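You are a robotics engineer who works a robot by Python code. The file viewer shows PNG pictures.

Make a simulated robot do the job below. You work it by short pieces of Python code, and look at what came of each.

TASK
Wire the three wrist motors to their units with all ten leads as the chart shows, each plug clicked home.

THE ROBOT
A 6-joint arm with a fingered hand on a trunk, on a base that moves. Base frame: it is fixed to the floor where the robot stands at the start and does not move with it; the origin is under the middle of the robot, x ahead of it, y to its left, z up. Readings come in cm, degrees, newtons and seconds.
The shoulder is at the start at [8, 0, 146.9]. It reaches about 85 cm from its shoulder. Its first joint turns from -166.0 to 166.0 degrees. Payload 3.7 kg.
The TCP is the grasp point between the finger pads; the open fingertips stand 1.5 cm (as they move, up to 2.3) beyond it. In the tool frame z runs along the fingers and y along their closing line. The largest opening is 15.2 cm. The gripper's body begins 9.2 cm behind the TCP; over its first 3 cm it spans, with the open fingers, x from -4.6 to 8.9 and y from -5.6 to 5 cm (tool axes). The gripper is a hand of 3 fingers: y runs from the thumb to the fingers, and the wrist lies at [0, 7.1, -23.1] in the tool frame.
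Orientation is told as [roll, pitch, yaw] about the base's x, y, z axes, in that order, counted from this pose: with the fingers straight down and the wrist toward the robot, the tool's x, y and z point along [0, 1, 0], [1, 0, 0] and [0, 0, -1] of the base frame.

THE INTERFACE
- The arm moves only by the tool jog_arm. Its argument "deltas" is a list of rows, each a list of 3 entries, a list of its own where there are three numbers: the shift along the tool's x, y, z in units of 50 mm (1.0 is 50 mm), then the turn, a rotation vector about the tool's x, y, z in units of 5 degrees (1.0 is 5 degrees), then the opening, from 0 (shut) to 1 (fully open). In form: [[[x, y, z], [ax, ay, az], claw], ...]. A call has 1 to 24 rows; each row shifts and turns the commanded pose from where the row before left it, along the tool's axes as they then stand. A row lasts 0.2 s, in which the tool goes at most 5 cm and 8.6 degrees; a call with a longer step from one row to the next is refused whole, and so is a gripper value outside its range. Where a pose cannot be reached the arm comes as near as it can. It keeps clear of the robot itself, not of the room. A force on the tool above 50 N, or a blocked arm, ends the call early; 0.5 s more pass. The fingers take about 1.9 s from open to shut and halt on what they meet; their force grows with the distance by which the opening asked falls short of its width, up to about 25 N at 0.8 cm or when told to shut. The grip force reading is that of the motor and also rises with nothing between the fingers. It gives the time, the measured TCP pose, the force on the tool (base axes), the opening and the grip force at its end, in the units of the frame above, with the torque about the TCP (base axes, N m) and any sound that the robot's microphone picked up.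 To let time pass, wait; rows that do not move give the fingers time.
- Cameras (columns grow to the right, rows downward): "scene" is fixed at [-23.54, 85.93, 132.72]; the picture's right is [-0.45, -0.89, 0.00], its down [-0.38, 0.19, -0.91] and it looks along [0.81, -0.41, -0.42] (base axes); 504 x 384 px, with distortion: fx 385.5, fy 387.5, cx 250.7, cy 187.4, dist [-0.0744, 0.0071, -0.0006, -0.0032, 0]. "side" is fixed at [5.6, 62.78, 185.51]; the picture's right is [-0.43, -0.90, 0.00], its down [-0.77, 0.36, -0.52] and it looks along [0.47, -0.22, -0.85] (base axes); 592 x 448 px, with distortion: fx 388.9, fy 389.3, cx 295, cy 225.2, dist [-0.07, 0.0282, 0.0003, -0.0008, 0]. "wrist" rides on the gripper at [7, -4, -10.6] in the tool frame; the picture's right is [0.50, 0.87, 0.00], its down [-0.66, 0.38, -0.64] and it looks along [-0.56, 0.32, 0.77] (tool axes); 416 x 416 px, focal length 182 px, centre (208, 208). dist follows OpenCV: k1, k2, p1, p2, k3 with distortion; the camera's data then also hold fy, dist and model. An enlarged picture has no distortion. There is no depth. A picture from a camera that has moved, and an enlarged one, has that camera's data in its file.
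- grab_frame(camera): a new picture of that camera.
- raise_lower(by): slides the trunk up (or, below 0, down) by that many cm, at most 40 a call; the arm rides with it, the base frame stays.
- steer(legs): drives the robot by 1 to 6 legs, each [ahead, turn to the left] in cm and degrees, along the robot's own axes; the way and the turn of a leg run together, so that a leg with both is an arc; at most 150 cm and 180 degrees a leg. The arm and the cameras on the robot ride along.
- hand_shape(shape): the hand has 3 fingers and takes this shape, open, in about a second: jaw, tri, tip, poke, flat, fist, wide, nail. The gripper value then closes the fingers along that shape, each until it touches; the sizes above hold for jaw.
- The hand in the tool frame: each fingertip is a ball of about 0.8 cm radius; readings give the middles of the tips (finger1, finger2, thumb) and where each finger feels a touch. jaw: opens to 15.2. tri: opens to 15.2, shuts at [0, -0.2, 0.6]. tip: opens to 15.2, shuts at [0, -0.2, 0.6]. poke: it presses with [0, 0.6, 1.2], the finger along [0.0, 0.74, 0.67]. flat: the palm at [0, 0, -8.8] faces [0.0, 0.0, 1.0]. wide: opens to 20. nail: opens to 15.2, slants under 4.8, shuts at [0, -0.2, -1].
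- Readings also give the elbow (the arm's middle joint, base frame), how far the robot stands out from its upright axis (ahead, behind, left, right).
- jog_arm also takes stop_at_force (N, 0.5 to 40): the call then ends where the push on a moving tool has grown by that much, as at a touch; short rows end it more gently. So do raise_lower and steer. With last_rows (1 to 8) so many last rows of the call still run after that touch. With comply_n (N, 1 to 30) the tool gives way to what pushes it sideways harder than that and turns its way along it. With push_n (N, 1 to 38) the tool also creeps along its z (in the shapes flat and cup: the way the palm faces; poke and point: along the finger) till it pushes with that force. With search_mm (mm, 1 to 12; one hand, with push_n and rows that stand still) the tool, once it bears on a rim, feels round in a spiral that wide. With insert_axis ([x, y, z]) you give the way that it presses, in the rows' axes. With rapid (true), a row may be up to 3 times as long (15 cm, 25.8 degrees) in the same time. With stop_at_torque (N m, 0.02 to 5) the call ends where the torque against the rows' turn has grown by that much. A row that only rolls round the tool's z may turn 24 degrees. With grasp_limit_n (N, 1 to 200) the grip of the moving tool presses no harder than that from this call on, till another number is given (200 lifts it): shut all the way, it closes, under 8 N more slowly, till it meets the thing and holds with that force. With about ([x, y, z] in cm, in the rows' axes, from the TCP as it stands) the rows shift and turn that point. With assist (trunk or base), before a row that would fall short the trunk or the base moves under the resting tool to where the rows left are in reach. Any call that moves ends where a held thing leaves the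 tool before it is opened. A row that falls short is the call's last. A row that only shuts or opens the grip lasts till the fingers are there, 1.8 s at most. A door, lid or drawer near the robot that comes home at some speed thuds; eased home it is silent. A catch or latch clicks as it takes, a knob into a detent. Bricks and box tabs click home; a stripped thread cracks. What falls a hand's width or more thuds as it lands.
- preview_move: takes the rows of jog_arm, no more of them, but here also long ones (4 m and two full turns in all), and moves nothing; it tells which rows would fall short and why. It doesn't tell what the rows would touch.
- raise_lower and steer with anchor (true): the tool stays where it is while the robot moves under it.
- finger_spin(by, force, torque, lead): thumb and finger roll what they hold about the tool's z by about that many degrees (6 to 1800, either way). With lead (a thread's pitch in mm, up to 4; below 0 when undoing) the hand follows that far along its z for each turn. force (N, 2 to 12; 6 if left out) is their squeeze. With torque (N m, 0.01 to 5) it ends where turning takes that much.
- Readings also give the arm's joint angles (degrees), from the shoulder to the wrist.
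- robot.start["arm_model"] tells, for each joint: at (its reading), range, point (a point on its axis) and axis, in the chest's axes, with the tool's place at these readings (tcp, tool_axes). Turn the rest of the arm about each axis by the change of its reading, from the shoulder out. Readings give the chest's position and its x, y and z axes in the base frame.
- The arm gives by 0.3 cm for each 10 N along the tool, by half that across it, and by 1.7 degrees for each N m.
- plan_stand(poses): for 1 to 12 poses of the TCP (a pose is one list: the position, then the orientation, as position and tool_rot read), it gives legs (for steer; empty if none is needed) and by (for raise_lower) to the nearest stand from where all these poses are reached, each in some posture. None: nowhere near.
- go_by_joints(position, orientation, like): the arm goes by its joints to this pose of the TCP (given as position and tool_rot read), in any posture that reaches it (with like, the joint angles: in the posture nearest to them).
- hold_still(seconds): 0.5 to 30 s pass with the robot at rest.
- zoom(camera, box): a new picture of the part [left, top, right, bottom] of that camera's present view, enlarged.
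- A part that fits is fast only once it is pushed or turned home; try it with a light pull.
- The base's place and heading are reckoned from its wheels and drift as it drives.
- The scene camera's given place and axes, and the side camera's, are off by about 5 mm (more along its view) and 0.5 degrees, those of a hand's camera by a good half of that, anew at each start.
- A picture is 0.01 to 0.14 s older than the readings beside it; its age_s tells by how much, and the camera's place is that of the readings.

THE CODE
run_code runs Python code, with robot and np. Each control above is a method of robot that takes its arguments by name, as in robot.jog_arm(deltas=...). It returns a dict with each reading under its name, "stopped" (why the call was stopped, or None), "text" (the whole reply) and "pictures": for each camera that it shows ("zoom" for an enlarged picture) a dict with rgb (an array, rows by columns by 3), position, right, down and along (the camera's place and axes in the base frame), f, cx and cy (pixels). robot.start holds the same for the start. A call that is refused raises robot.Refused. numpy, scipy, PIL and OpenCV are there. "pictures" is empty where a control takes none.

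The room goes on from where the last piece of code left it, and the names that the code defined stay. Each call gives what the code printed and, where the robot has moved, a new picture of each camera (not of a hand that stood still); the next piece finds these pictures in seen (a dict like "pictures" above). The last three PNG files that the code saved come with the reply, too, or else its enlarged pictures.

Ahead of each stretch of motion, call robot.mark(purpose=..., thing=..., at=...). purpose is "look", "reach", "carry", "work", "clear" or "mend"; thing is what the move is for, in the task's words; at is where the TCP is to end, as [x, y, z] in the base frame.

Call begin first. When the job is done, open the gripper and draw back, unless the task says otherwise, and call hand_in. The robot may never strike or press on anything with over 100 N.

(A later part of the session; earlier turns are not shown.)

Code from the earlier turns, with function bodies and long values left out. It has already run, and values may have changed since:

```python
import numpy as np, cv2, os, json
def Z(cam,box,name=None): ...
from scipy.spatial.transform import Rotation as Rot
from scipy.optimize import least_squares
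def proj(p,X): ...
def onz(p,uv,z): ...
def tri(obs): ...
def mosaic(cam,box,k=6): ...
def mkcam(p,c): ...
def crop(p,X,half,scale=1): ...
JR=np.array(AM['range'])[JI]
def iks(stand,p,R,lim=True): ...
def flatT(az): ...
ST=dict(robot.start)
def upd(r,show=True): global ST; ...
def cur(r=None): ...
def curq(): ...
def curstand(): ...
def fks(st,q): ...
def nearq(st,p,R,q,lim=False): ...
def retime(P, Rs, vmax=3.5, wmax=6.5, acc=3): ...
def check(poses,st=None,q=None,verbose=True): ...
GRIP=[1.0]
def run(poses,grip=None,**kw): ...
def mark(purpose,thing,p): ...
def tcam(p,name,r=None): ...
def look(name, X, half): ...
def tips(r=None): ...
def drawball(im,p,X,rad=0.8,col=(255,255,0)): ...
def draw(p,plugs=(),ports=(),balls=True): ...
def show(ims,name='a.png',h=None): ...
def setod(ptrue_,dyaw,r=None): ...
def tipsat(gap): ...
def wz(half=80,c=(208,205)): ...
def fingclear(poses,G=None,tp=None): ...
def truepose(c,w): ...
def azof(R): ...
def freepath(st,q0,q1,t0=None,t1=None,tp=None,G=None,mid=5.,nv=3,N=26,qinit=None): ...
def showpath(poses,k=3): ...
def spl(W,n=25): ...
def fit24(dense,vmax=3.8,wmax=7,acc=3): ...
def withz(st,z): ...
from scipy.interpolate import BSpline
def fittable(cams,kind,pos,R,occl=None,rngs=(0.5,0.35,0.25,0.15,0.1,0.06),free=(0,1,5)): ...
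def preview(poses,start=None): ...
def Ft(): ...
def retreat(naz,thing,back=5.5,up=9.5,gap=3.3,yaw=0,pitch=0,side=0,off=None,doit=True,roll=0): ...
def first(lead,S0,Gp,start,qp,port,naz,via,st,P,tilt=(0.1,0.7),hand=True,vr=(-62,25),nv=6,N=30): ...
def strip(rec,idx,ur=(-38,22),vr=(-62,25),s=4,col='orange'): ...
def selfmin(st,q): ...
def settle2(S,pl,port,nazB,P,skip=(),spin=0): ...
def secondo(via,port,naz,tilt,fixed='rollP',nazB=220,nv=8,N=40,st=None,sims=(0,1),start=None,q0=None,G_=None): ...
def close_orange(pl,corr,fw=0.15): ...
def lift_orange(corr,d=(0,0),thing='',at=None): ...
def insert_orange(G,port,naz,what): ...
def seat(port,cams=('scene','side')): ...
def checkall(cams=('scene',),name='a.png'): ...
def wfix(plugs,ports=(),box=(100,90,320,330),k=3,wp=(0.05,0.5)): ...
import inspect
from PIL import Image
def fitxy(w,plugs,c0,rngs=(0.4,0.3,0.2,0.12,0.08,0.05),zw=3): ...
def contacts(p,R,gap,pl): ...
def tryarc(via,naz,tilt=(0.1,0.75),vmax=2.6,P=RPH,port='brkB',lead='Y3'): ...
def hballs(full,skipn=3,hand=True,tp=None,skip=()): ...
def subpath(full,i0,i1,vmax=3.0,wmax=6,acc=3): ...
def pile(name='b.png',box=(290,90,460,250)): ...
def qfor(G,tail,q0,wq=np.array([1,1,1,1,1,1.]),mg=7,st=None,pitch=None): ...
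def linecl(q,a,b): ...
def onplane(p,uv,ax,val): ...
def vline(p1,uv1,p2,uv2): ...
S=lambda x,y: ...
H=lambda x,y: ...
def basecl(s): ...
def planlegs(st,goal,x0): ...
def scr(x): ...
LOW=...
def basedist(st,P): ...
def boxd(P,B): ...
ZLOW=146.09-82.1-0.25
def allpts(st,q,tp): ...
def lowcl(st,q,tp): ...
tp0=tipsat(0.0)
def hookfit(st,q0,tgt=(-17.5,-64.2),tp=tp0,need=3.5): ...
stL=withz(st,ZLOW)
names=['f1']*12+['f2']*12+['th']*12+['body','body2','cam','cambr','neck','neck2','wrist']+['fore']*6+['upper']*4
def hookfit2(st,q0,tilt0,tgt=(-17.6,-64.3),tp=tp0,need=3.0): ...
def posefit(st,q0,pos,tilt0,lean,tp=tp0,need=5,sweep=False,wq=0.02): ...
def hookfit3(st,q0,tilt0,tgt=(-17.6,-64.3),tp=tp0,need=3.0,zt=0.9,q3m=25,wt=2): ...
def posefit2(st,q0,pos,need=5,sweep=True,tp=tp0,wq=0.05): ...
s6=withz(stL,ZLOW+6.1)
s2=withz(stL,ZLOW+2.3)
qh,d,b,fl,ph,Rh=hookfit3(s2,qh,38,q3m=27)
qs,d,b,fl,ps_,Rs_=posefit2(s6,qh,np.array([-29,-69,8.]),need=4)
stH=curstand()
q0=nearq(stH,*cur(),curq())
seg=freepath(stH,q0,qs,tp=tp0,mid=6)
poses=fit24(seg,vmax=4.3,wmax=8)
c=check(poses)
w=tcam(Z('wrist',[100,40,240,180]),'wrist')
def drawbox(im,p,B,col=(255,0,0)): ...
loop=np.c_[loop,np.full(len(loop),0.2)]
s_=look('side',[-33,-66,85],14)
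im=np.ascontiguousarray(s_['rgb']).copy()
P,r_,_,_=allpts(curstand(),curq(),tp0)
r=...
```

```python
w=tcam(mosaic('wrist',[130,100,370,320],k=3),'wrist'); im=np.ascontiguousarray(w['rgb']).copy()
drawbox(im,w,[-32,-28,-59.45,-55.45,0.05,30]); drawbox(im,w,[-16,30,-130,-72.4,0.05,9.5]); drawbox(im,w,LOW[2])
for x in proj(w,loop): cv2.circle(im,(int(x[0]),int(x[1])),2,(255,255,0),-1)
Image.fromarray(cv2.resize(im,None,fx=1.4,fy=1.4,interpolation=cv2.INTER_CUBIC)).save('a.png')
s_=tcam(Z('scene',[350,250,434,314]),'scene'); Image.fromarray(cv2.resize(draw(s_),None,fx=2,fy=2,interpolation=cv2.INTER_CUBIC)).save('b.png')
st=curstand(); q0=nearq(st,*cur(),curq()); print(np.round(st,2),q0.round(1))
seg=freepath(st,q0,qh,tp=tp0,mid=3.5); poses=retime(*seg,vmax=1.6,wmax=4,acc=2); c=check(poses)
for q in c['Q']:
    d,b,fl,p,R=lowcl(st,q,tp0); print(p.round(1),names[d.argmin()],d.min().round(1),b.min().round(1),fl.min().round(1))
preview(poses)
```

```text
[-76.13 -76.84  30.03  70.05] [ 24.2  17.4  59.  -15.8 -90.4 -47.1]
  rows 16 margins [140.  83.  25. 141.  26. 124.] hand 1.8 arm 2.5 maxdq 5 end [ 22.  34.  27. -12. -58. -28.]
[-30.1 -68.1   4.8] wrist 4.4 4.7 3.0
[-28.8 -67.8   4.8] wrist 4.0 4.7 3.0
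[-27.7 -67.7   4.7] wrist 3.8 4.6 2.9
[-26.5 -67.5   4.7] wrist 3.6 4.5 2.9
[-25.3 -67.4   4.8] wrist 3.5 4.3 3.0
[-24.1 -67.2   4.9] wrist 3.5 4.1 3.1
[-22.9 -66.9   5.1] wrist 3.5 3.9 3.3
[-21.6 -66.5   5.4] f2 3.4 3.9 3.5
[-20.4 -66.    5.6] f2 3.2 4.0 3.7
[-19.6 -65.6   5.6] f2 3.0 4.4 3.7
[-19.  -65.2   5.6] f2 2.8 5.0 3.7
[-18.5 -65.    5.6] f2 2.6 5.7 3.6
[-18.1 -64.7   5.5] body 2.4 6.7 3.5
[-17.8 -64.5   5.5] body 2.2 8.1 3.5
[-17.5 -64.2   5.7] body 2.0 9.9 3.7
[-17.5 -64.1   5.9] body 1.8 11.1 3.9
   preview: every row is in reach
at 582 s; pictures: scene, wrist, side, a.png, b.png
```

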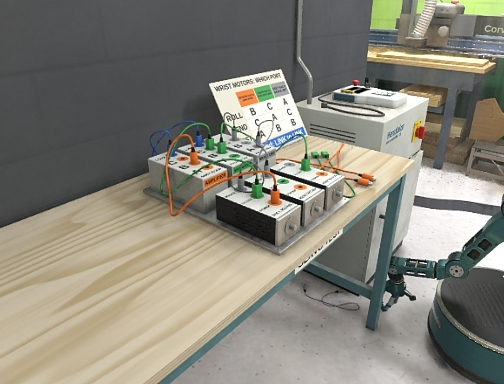

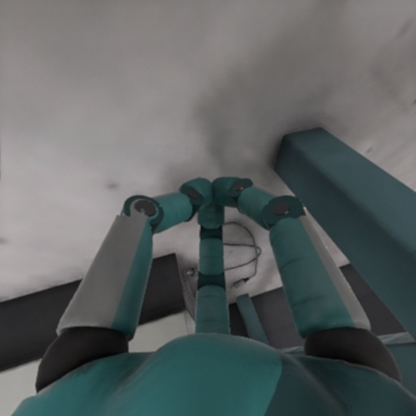

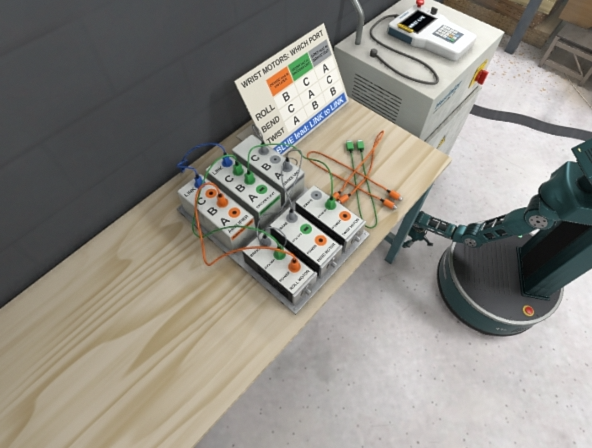

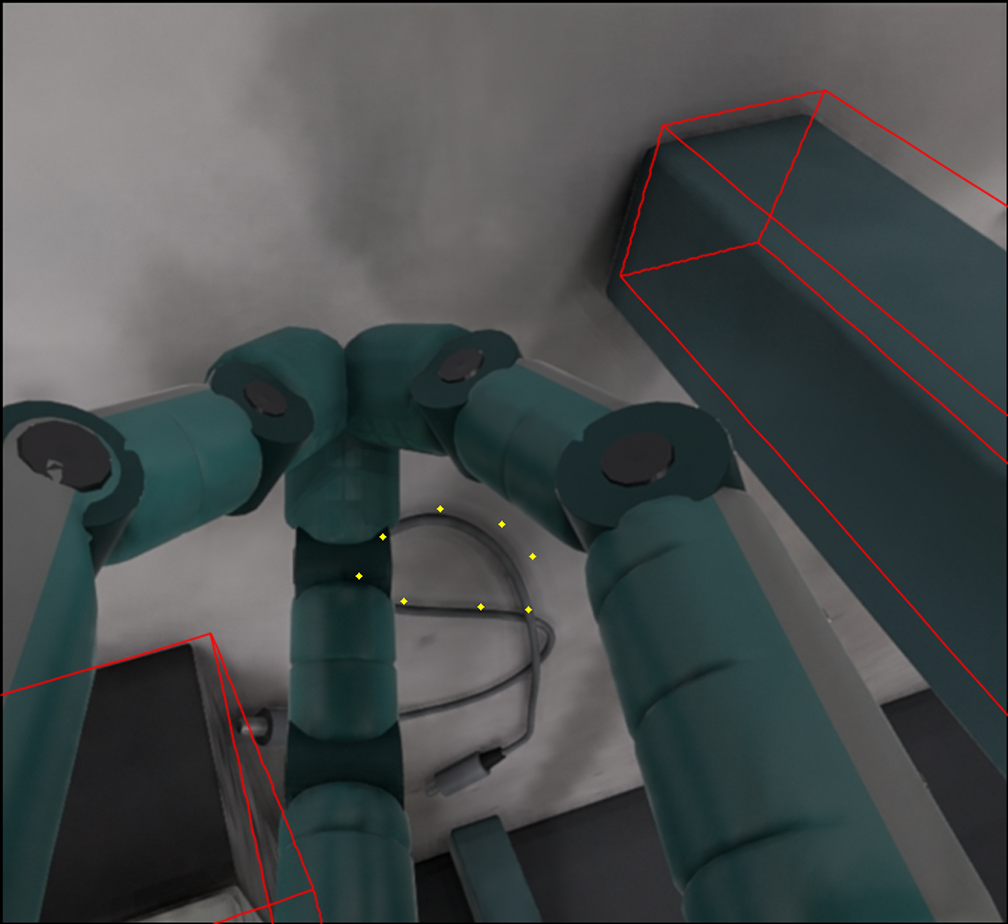

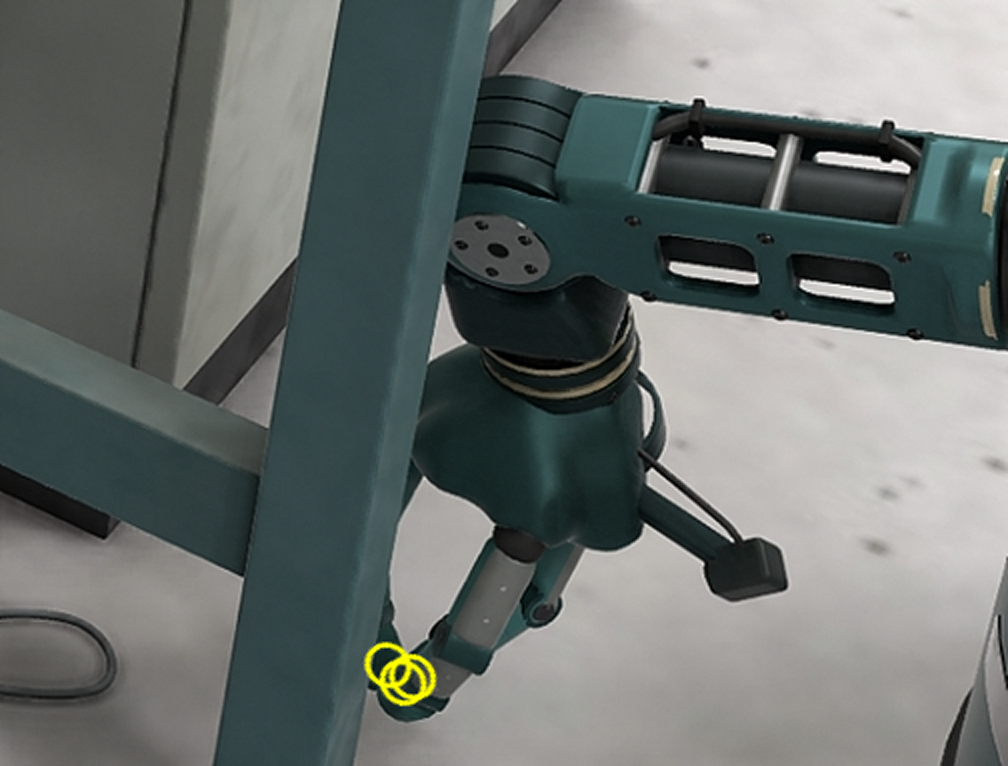

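```python
obs={(648,150):(-32,-59.45,0.05),(805,114):(-32,-55.45,0.05),(607,290):(-28,-59.45,0.05),(190,645):(-16,-72.4,0.05)}
for k_,X in obs.items(): print((np.array(X)-onz(w,np.array(k_)/1.4,0.05)).round(2))
f=least_squares(lambda c:np.r_[np.concatenate([(proj(mkcam(w,c),np.array(X))-np.array(k_)/1.4)*0.1 for k_,X in obs.items()]),c[3:]*0.5,c[2]*0.5],np.zeros(6)); print(f.x.round(2),f.fun.round(2))
wc=mkcam(w,f.x); pt_,Rt_=truepose(f.x,wc); print('corr',(pt_-cur()[0]).round(2))
print([onz(wc,np.array(x)/1.4,0.25).round(1).tolist() for x in[(440,516),(395,527),(490,543),(520,590),(400,607),(480,611)]])
```

```text
[-0.51  0.22  0.  ]
[-0.49  0.27 -0.  ]
[-0.35  0.3  -0.  ]
[-0.34  0.84 -0.  ]
[-0.17  0.39 -0.24 -0.08 -0.14  0.7 ] [-0.16 -0.21  0.15 -0.08 -0.21  0.32  0.3  -0.   -0.04 -0.07  0.35 -0.12]
corr [-0.17  0.5  -0.22]
[[-20.2, -63.5, 0.2], [-20.3, -65.1, 0.2], [-17.6, -61.4, 0.2], [-13.3, -59.6, 0.2], [-14.8, -64.8, 0.2], [-12.5, -61.3, 0.2]]
at 582 s; pictures: none, as the robot has not moved
```

```python
setod(cur()[0]+np.array([-0.3,0.45,0]),0)
st=curstand(); s2=withz(st,st[3]-3.7)
qh,d,b,fl,ph,Rh=hookfit3(s2,qh,38,q3m=27,tgt=(-17.4,-64.1)); print(qh.round(),d.min().round(1),b.min().round(1))
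q0=nearq(st,*cur(),curq()); seg=freepath(st,q0,qh,tp=tp0,mid=3.5); poses=retime(*seg,vmax=1.6,wmax=4,acc=2); c=check(poses)
print(min(lowcl(st,q,tp0)[0].min() for q in c['Q']))
mark('mend','hook the loop of the fallen grey lead',ph)
r=run(poses,stop_at_force=4)
w=tcam(mosaic('wrist',[100,90,340,310],k=3),'wrist'); im=np.ascontiguousarray(w['rgb']).copy()
for x in proj(w,loop): cv2.circle(im,(int(x[0]),int(x[1])),2,(255,255,0),-1)
T=tips(); 
for X in T: x=proj(w,np.r_[X[:2],0]); cv2.drawMarker(im,(int(x[0]),int(x[1])),(255,0,0),cv2.MARKER_CROSS,10,1)
Image.fromarray(im).save('a.png')
s_=tcam(Z('scene',[325,250,409,314]),'scene'); im=draw(s_)
for X in T: x=proj(s_,np.r_[X[:2],0]); cv2.drawMarker(im,(int(x[0]),int(x[1])),(255,0,0),cv2.MARKER_CROSS,6,1)
Image.fromarray(cv2.resize(im,None,fx=2,fy=2,interpolation=cv2.INTER_CUBIC)).save('b.png'); print(T.round(1))
```

```text
[ 22.  33.  27. -20. -51. -40.] 1.4 7.1
  rows 12 margins [140.  83.  25. 142.  27. 124.] hand 1.4 arm 2.1 maxdq 9 end [ 22.  33.  27. -20. -51. -40.]
1.39857884671222
t=588.4 tcp [-17.4  -63.73   5.48] F [-0.1  0.5  0.1] gap 0.01 ff 11.0 q [ 22  33  28 -20 -52 -40] zc 70.02 | joints allow a turn about the tool's z of: [10.0, -70.0]
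   left [-0.14  0.09  0.03] 0.22
[[-17.5 -62.9   5.1]
 [-16.5 -63.5   5.2]
 [-17.1 -64.    4.6]]
at 588 s; pictures: scene, wrist, side, a.png, b.png
```

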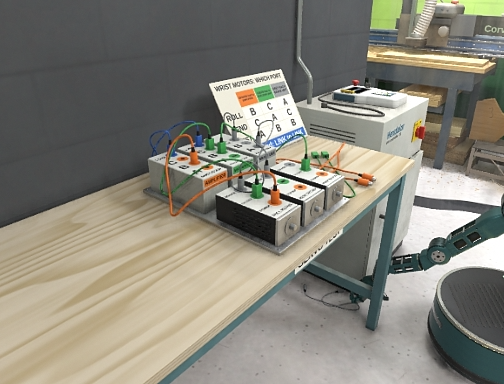

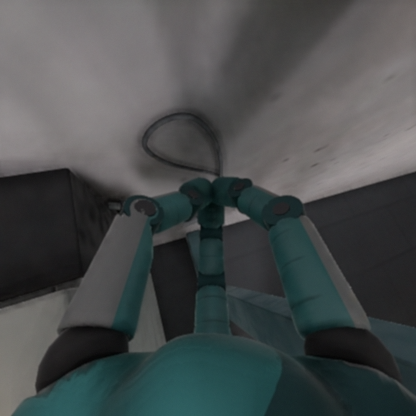

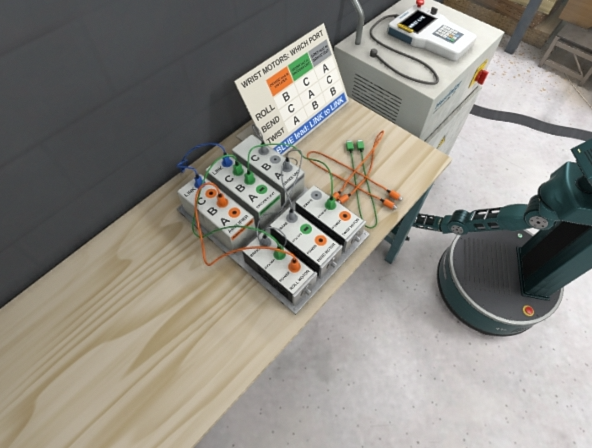

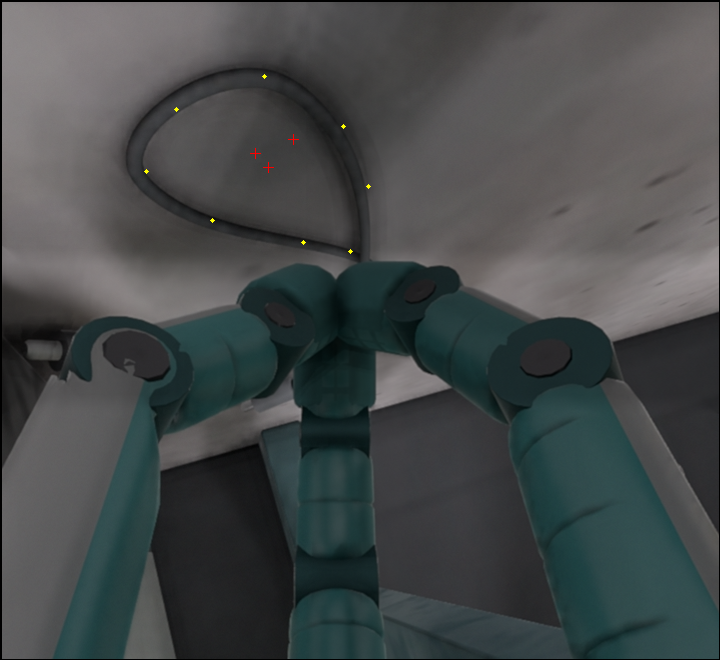

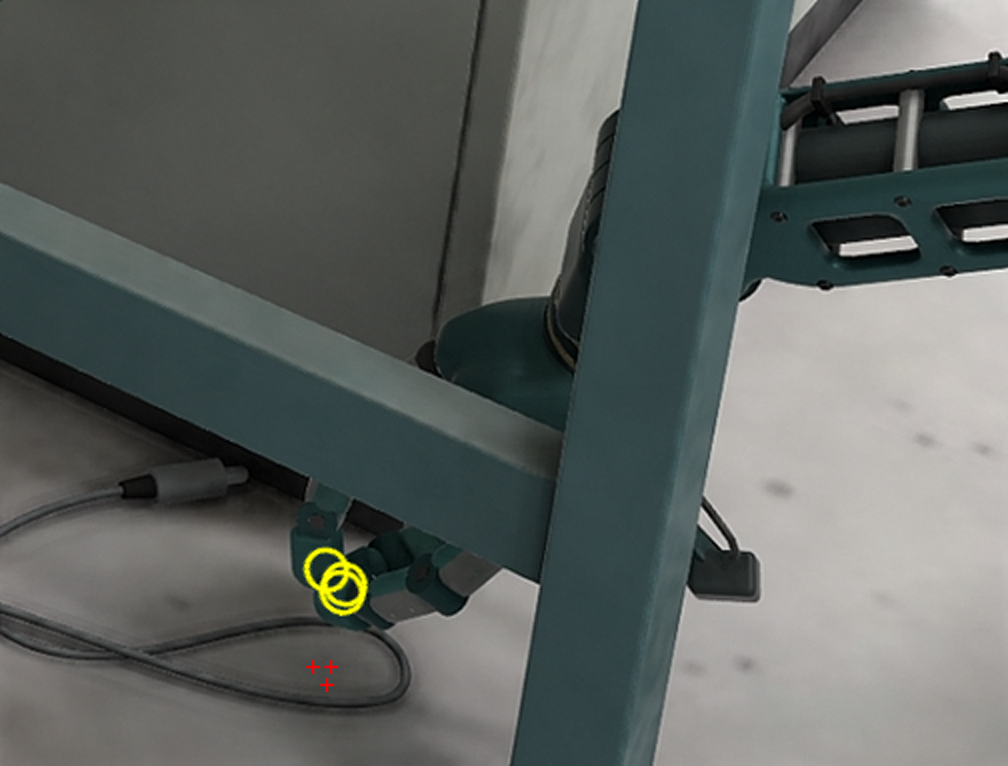

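```python
r=upd(robot.raise_lower(by=-4.2,stop_at_force=2.5)); print(tips().round(2),r.get('touch'))
w=wz(100,(208,190)); s_=tcam(Z('scene',[325,250,409,314]),'scene'); show([w['rgb'],s_['rgb']],h=600)
```

```text
t=591.6 tcp [-17.45 -63.67   1.65] F [-0.2  0.5  1.1] gap 0.01 ff 11.1 q [ 22  33  28 -20 -52 -40] zc 65.95 | stopped: the force on the tool changed by as much as was asked; the commanded pose is now the measured one
[[-17.54 -62.83   1.24]
 [-16.47 -63.37   1.48]
 [-17.2  -63.89   0.75]] None
at 592 s; pictures: scene, wrist, side, a.png
```

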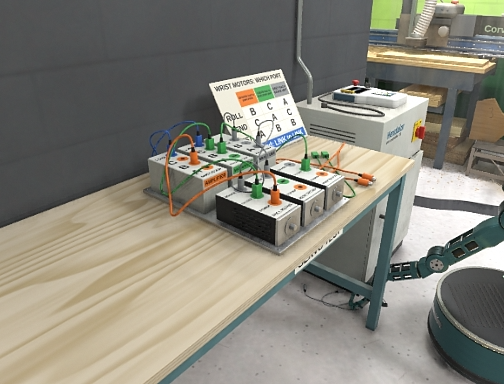

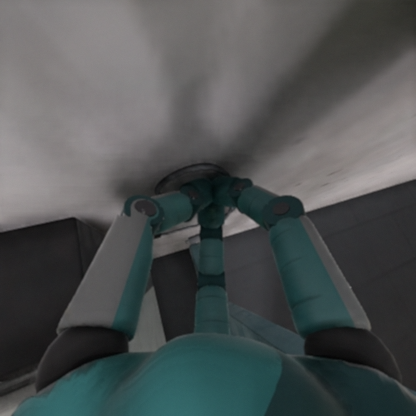

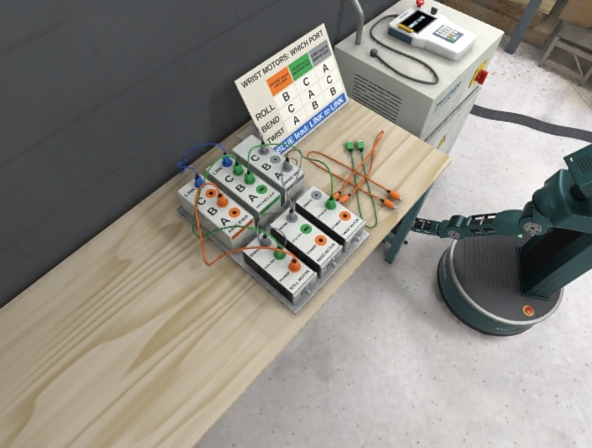

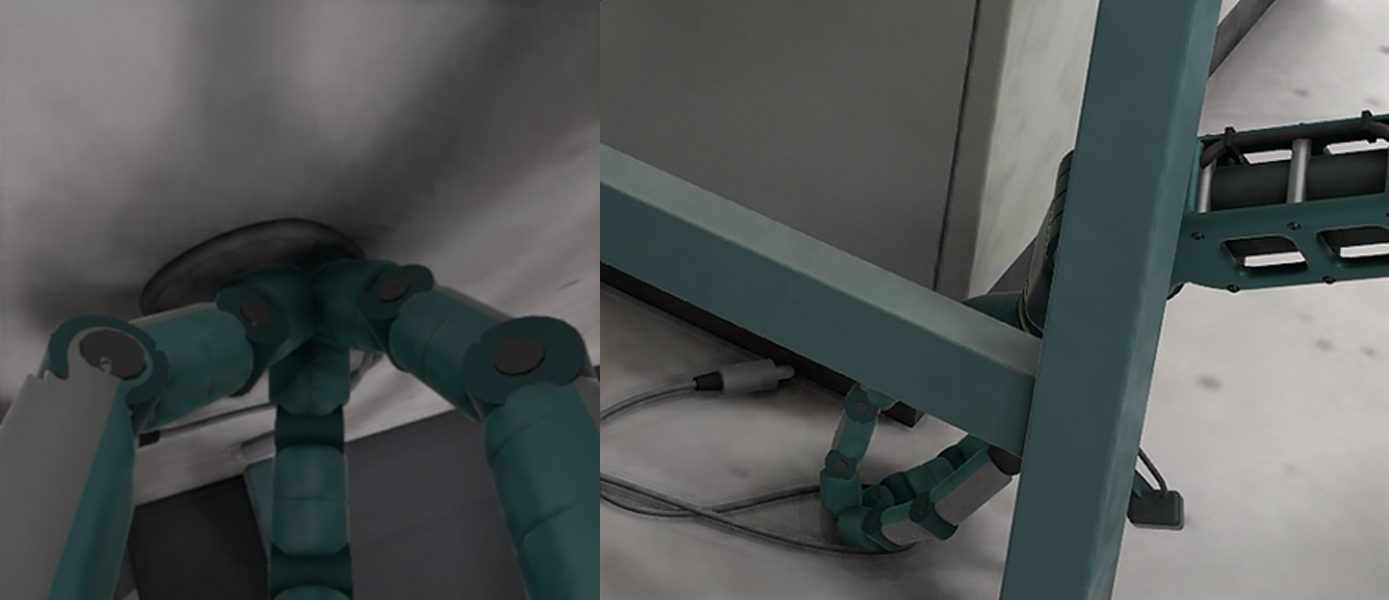

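```python
st=curstand(); tpn=np.array(ST['fingertips']); q0=nearq(st,*cur(),curq()); T0=tips()[2]
C=spl([T0,np.array([-23,-67,T0[2]]),np.array([-28,-74,T0[2]]),np.array([-30.5,-86,T0[2]]),np.array([-35,-100,T0[2]]),np.array([-44,-112,T0[2]]),np.array([-55,-119,T0[2]])])
s=np.r_[0,np.cumsum(np.linalg.norm(np.diff(C,axis=0),axis=1))]; print(s[-1])
N=36; W=np.stack([np.interp(np.linspace(0,s[-1],N),s,C[:,k]) for k in range(3)],1)
nv=8; n=nv+1; kn=np.r_[[0]*3,np.linspace(0,1,n-2),[1]*3]; M=BSpline.design_matrix(np.linspace(0,1-1e-9,N),kn,3).toarray()
d00=lowcl(st,q0,tp0)[0]
def cost(x):
    Q=M@np.vstack([q0,x.reshape(nv,6)]); r=[(np.diff(Q,axis=0)*0.1).ravel(),(np.diff(Q,2,axis=0)*0.3).ravel()]
    for i,q in enumerate(Q):
        d,b,fl,p,R=lowcl(st,q,tp0); T=tpn@R.T+p; m=np.minimum(q-JR[:,0],JR[:,1]-q); tilt=np.degrees(np.arccos(-R[2,2]))
        need=np.minimum(4,np.minimum(d00,4)+0.2*i)
        r+=[(T[2,:2]-W[i,:2])*0.8,[(T[2,2]-W[i,2])*6],np.maximum(T[2,2]+0.2-T[:2,2],0)*6,np.maximum(need-d,0)*2,np.maximum(4.2-b,0)*2,np.maximum(7-m,0),[max(27-q[2],0),max(tilt-30,0)*0.1,max(20-abs(q[4]),0)]]
    return np.concatenate(r)
x0=np.array([q0+[(i+1)*10,0,0,0,0,0] for i in range(nv)])
f=least_squares(cost,x0.ravel(),x_scale=10,max_nfev=40); QD=M@np.vstack([q0,f.x.reshape(nv,6)])
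for q in QD[::2]:
    d,b,fl,p,R=lowcl(st,q,tp0); print(q.round(),(tpn@R.T+p)[2].round(1),names[d.argmin()],d.min().round(1),b.min().round(1),'tilt %.0f lean %.0f'%(np.degrees(np.arccos(-R[2,2])),np.degrees(np.arctan2(-R[1,2],-R[0,2]))%360))
def chain(pts,L=1.0):
    pts=np.array(pts,float); s=np.r_[0,np.cumsum(np.linalg.norm(np.diff(pts,axis=0),axis=1))]; return np.stack([np.interp(np.arange(0,s[-1],L),s,pts[:,k]) for k in range(2)],1)
cA=chain([(-20,-64.3),(-18,-61.6),(-15,-60),(-3.5,-57.5),(5.5,-56.3),(7,-58.2),(10.3,-63)]); cB=chain([(-20,-64.3),(-17.3,-66.9),(-14.5,-65.2),(-9.7,-58.2),(-5.2,-56.7),(-2.3,-61),(-5.2,-67.7),(-9,-72)])
Qd=BSpline.design_matrix(np.linspace(0,1-1e-9,200),kn,3).toarray()@np.vstack([q0,f.x.reshape(nv,6)]); TD=np.array([(lambda x:x[0]+x[1]@tpn[2])(fks(st,q))[:2] for q in Qd])
for j,X in enumerate(TD[10:]):
    for c_ in(cA,cB):
        c_[0]=X
        for i in range(1,len(c_)):
            d=c_[i]-c_[i-1]; c_[i]=c_[i-1]+d/np.linalg.norm(d)*min(1,np.linalg.norm(d))
    if j%27==0: print(X.round(),cA[-3].round(),cB[-3].round(),round(np.degrees(np.arctan2(*(cA[-1]-cA[-5])[::-1]))),round(np.degrees(np.arctan2(*(cB[-1]-cB[-5])[::-1]))))
```

```text
70.50201633269809
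[ 22.  32.  30. -20. -53. -41.] [-17.2 -63.9   0.8] body 1.3 6.3 tilt 38 lean 216
[ 27.  29.  38.   1. -73. -32.] [-21.6 -64.6   0.6] f2 2.5 4.8 tilt 36 lean 220
[ 36.  28.  39.  13. -84. -28.] [-24.9 -67.5   0.7] wrist 4.5 4.2 tilt 35 lean 226
[ 44.  29.  36.  17. -89. -27.] [-27.1 -71.5   0.8] wrist 5.6 4.1 tilt 35 lean 228
[ 48.  30.  35.  15. -91. -28.] [-28.4 -75.1   0.8] wrist 6.2 4.3 tilt 32 lean 229
[ 51.  30.  36.   8. -92. -31.] [-29.2 -78.7   0.7] wrist 6.2 4.7 tilt 29 lean 228
[ 52.  31.  36.   2. -92. -33.] [-29.7 -82.5   0.7] wrist 6.1 5.2 tilt 24 lean 224
[ 55.  32.  36.  -3. -92. -33.] [-30.5 -86.5   0.8] wrist 6.5 5.6 tilt 20 lean 216
[ 59.  33.  35.  -7. -91. -32.] [-31.5 -90.5   0.8] wrist 7.4 5.8 tilt 18 lean 205
[ 63.  33.  34.  -9. -89. -30.] [-32.8 -94.4   0.7] wrist 8.8 5.9 tilt 17 lean 193
[ 67.  34.  33. -10. -87. -30.] [-34.2 -98.2   0.7] wrist 10.5 6.0 tilt 17 lean 181
[ 71.  34.  32. -12. -85. -29.] [ -35.9 -101.7    0.8] wrist 12.5 6.0 tilt 18 lean 171
[ 75.  35.  31. -13. -83. -28.] [ -38.  -105.2    0.8] wrist 14.8 5.8 tilt 19 lean 161
[ 79.  35.  31. -15. -81. -27.] [ -40.4 -108.4    0.7] wrist 17.1 5.6 tilt 20 lean 151
[ 83.  35.  30. -16. -80. -26.] [ -43.3 -111.3    0.7] wrist 19.6 5.3 tilt 21 lean 141
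[ 88.  35.  30. -18. -78. -25.] [ -46.4 -113.9    0.8] wrist 22.2 5.0 tilt 22 lean 133
[ 92.  35.  29. -20. -77. -25.] [ -49.7 -116.1    0.8] wrist 25.1 4.7 tilt 23 lean 125
[ 96.  35.  28. -21. -75. -24.] [ -53.2 -118.     0.7] wrist 28.0 4.4 tilt 24 lean 118
[-21. -64.] [  8. -60.] [ -7. -70.] -55 -131
[-27. -72.] [ -0. -57.] [ -5. -66.] 4 -116
[-30. -81.] [ -9. -59.] [ -5. -61.] 14 -50
[-32. -91.] [-17. -62.] [-13. -62.] 30 29
[ -35. -100.] [-24. -69.] [-21. -67.] 52 35
[ -40. -108.] [-28. -77.] [-27. -74.] 72 63
[ -47. -114.] [-31. -86.] [-30. -83.] 76 76
[ -55. -119.] [-33. -95.] [-32. -92.] 69 72
at 592 s; pictures: none, as the robot has not moved
```

```python
Qd=BSpline.design_matrix(np.linspace(0,1-1e-9,281),kn,3).toarray()@np.vstack([q0,f.x.reshape(nv,6)])
def dragposes(Qs,z):
    F=[fks(st,q) for q in Qs]; P=np.array([p+[0,0,z-(p+R@tpn[2])[2]] for p,R in F]); return P,Rot.from_matrix(np.array([R for p,R in F]))
Dd=dragposes(Qd[:72],0.69); poses=retime(*Dd,vmax=1.3,wmax=4,acc=2); c=check(poses)
if preview(poses):
    r=run(poses); print(tips().round(2),r.get('touch'))
def floorview(name='a.png',box=(310,250,440,360)):
    m=tcam(mosaic('scene',list(box)),'scene'); m2=tcam(mosaic('side',[380,170,480,280]),'side'); show([m['rgb'],m2['rgb']],name); return m,m2
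fz,fs=floorview()
```

```text
rows 23 margins [115.  92.  28. 145.  23. 132.] hand 1.5 arm 2.1 maxdq 3 end [ 49.  30.  35.  12. -92. -30.]
   preview: every row is in reach
t=596.7 tcp [-28.67 -76.97   1.6 ] F [0.7 2.4 3.7] gap 0.01 ff 11.3 q [ 50  30  35  13 -92 -30] zc 65.95 | joints allow a turn about the tool's z of: [20.0, -50.0]
   left [ 0.17  0.01 -0.05] 0.56
[[-28.11 -76.24   1.49]
 [-28.01 -77.28   0.87]
 [-29.03 -76.7    0.93]] None
at 597 s; pictures: scene, wrist, side, a.png
```

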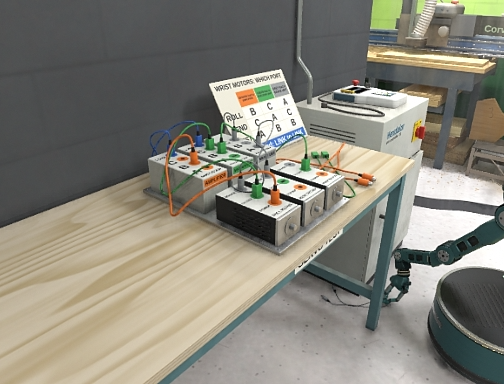

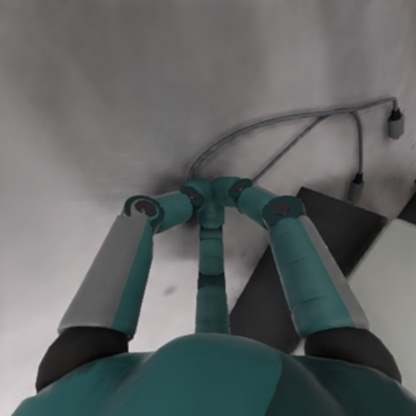

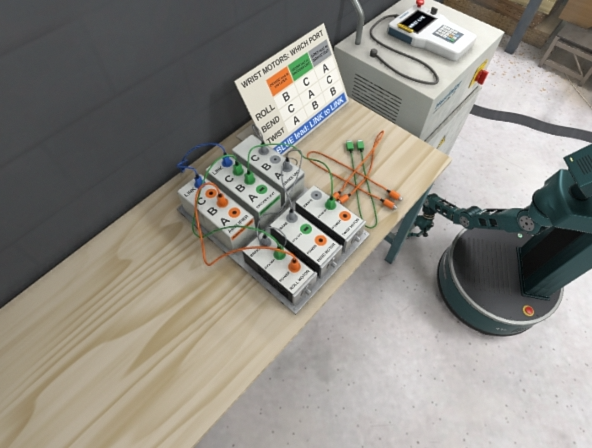

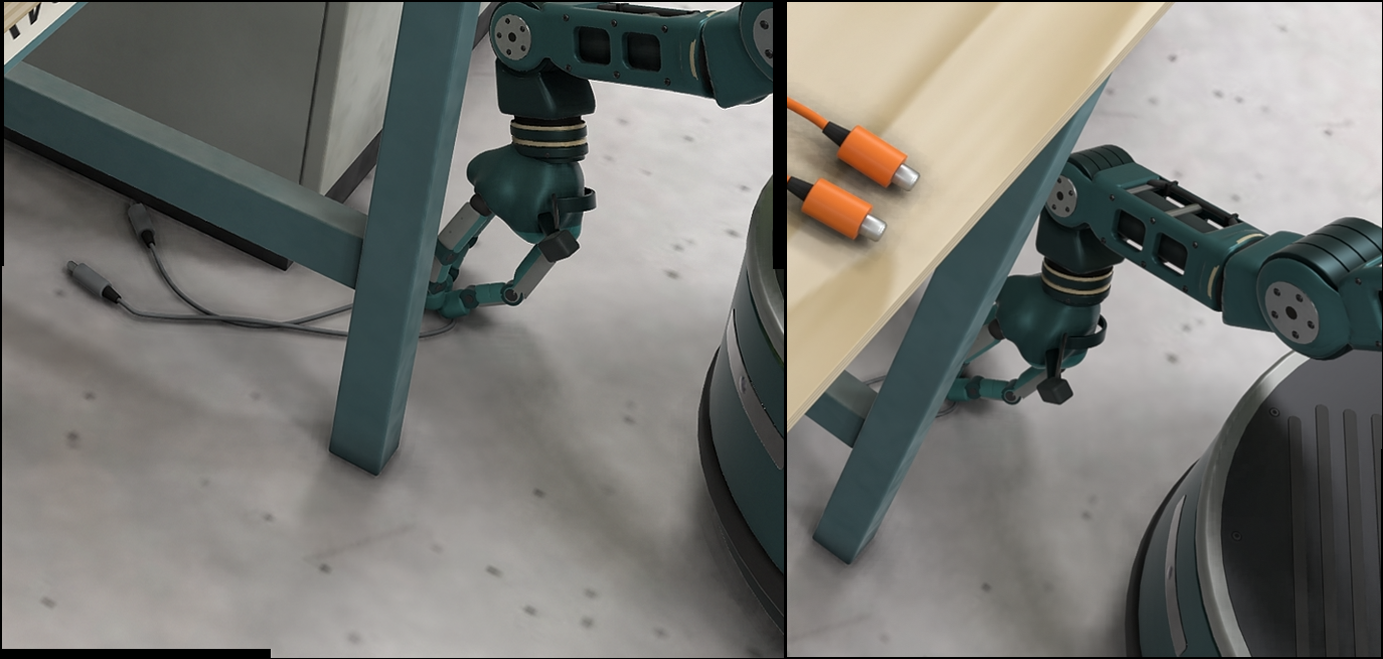

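```python
tp2=np.array(r['fingertips']); tpm=(tp2+tpn)/2
def dragposes(Qs,z,tp):
    F=[fks(st,q) for q in Qs]; P=np.array([p+[0,0,z-(tp@R.T+p)[:,2].min()] for p,R in F]); return P,Rot.from_matrix(np.array([R for p,R in F]))
Dd=dragposes(Qd[71:265],0.78,tpm); print(Dd[0][0].round(2),cur()[0].round(2))
poses=retime(*Dd,vmax=2.2,wmax=5,acc=2); c=check(poses)
if preview(poses):
    r=run(poses); print(tips().round(2),r.get('touch'))
fz,fs=floorview(box=(360,230,490,340))
```

```text
[-28.5  -76.96   1.54] [-28.67 -76.97   1.6 ]
  rows 23 margins [ 70.  88.  26. 144.  23. 139.] hand 6.1 arm 6.1 maxdq 4 end [ 94.  36.  28. -20. -76. -24.]
   preview: every row is in reach
t=601.7 tcp [ -50.82 -117.11    1.81] F [ 0.1 -0.1  0.9] gap 0.01 ff 10.7 q [ 94  36  28 -20 -75 -24] zc 65.95 | joints allow a turn about the tool's z of: [20.0, -50.0]
   left [-0.25  0.05 -0.23] 0.7
[[ -49.95 -117.      1.26]
 [ -50.7  -117.84    1.39]
 [ -51.14 -117.12    0.96]] None
at 602 s; pictures: scene, wrist, side, a.png
```

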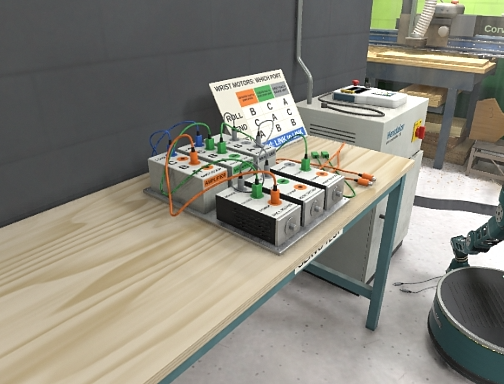

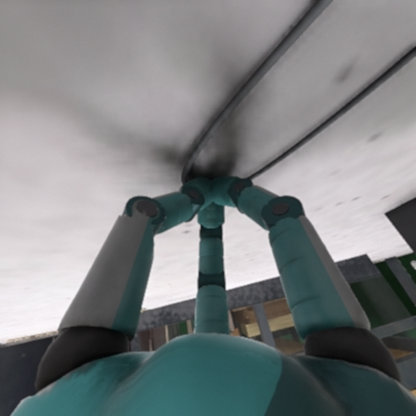

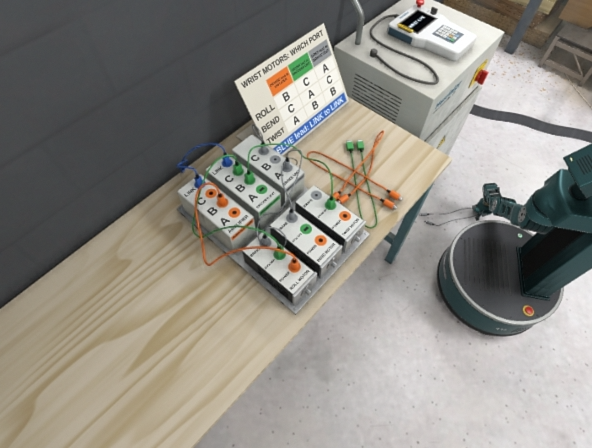

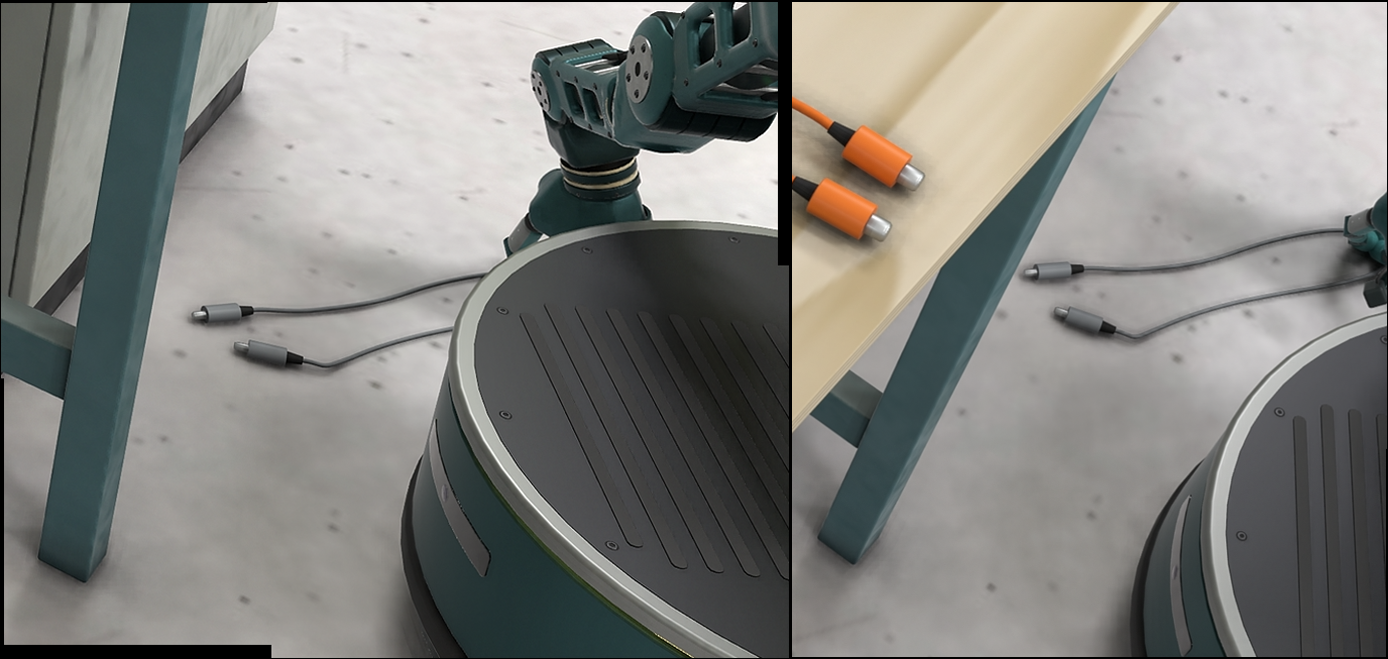

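```python
kx=658/fs['rgb'].shape[0]; print(fz['rgb'].shape,fs['rgb'].shape)
ZF=0.05; FL={}
ox=fz['rgb'].shape[1]*658/fz['rgb'].shape[0]; kz=658/fz['rgb'].shape[0]
for nm,(a1,b1_,a2,b2_) in dict(P=((189,316),(254,311),(1024,273),(1084,268)),Q=((234,346),(303,360),(1053,313),(1116,331))).items():
    A_=tri([(fz,np.array(a1)/kz),(fs,(np.array(a2)-[ox,0])/kx)])[0]; B_=tri([(fz,np.array(b1_)/kz),(fs,(np.array(b2_)-[ox,0])/kx)])[0]
    A2=onz(fs,(np.array(a2)-[ox,0])/kx,ZF+0.78); B2=onz(fs,(np.array(b2_)-[ox,0])/kx,ZF+0.78)
    az=np.degrees(np.arctan2(*(A2-B2)[[1,0]])); R_=flatT(az); pos=(A2+B2)/2+R_[:,2]*(5.75/2-1.15)
    cs=[crop(c_,pos-1.5*R_[:,2],55,3) for c_ in(fz,fs)]
    pl,e=fittable(cs,'grey',pos,R_,free=(0,1,2,5)); FL[nm]=pl; print(nm,A_.round(1),B_.round(1),pl[1].round(2),round(azof(pl[2]),1),round(e,3))
show([draw(crop(c_,FL[n][1],55,3),[FL[n]],[],False) for n in FL for c_ in(fz,fs)])
tpo=tipsat(2.8)
def vpose(pl,flip,z,yaw=0,tilt=0):
    c=pl[1]-1.55*pl[2][:,2]; a=np.radians(azof(pl[2])+90*flip+yaw); y=np.array([np.cos(a),np.sin(a),0]); zt=np.array([0,0,-1.]); R=np.stack([np.cross(y,zt),y,zt],1); return np.r_[c[:2],z],R
for n in FL:
    for flip in(1,-1):
        for dz in(-2,0,3,6):
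            s=withz(st,st[3]+dz)
            for z in(0.3,1.6):
                p_,R_=vpose(FL[n],flip,z)
                for q in iks(s,p_,R_):
                    if q[4]<0 and abs(q[0])<120:
                        d,b,fl,_,_=lowcl(s,q,tpo); print(n,flip,dz,z,q.round(),d.min().round(1),b.min().round(1))
```

```text
(653, 783, 3) (659, 598, 3)
P [-26.3 -91.9   0.4] [-30.5 -96.5   0.3] [-27.14 -92.58   0.71] 47.4 0.01
Q [-31.1 -89.5   1.1] [-36.5 -92.    0.8] [-31.91 -90.54   0.69] 18.8 0.008
P 1 -2 0.3 [  55.   21.   56.  -18.  -39. -152.] 4.7 -0.3
P 1 -2 1.6 [  55.   20.   60.  -17.  -43. -153.] 4.7 -0.2
P 1 0 0.3 [  55.   23.   47.  -21.  -33. -148.] 4.7 1.4
P 1 0 1.6 [  55.   21.   53.  -19.  -37. -151.] 4.7 1.3
P 1 3 0.3 [  55.   30.   26.  -34.  -21. -133.] 4.7 5.2
P 1 3 1.6 [  55.   26.   37.  -26.  -27. -143.] 4.7 4.2
Q 1 -2 0.3 [  49.   13.   68.  -36.  -59. -115.] 9.9 -2.8
Q 1 -2 1.6 [  49.   12.   72.  -35.  -61. -117.] 9.9 -2.4
Q 1 0 0.3 [  49.   14.   61.  -38.  -55. -111.] 9.9 -1.4
Q 1 0 1.6 [  49.   13.   66.  -37.  -57. -114.] 9.9 -1.0
Q 1 3 0.3 [  49.   17.   49.  -43.  -48. -103.] 9.9 1.0
Q 1 3 1.6 [  49.   16.   55.  -41.  -51. -107.] 9.9 1.2
Q 1 6 0.3 [ 49.  25.  27. -55. -38. -88.] 9.9 4.2
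Q 1 6 1.6 [ 49.  21.  39. -48. -43. -97.] 9.9 3.6
Q -1 -2 1.6 [ 63.  39.  24.  23. -96.  34.] 7.5 6.9
Q -1 -2 1.6 [-117.  -60.   24. -155.  -71.   22.] 7.5 11.0
at 602 s; pictures: a.png
```

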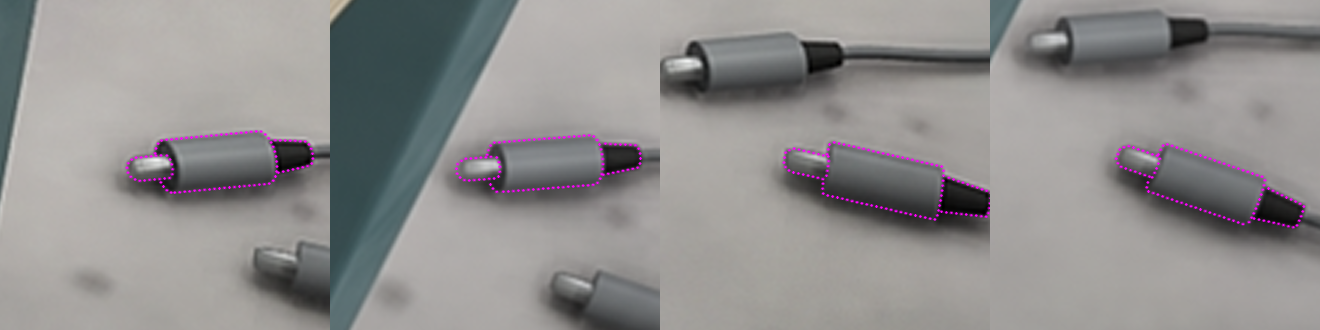

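```python
pq,Rq=vpose(FL['Q'],1,1.5)
mark('mend','plug of the fallen grey lead',pq)
r=upd(robot.raise_lower(by=5.2))
r=upd(robot.hand_shape(shape='nail')); GRIP[0]=1.0; print(r['text'])
fz,fs=floorview(box=(360,230,490,340))
```

```text
t=603.3 tcp [ -50.68 -117.11    6.95] F [0.2 0.  1.8] gap 0.01 ff 11.2 q [ 94  36  28 -20 -75 -24] zc 71.23 | 
t=604.3 tcp [ -50.68 -117.09    6.96] F [ 0.3 -0.   0.8] gap 14.1 ff 0.2 q [ 94  36  28 -20 -75 -24] zc 71.23 | 
time: 604.3
position: [68.1, -86.34, 7.21]
tool_rot: [-12.2, -20.3, -4.2]
force: [0.3, 0.1, 0.8]
moment: [0.0, -0.01, -0.02]
finger_gap: 14.1
finger_force: 0.2
shape: nail
fingertips: [[6.93, 4.05, 0.69], [-6.94, 3.95, 0.8], [-0.01, -7.97, 0.79]]
joint angles: [93.6, 35.7, 0.0, 27.8, -20.3, -75.0, -24.1]
elbow: [50.91, -66.68, 45.56]
trunk travel left (down, up): [-7.3, 76.7]
robot x, y, heading: [29.11, -58.24, 51.7]
stands out: [26.8, 26.8, 30.4, 56.4]
chest position: [28.99, -58.08, 71.23]
chest axes: [[0.6184, 0.7859, 0.0], [-0.7859, 0.6184, 0.0002], [0.0001, -0.0001, 1.0]]
at 604 s; pictures: scene, wrist, side, a.png
```

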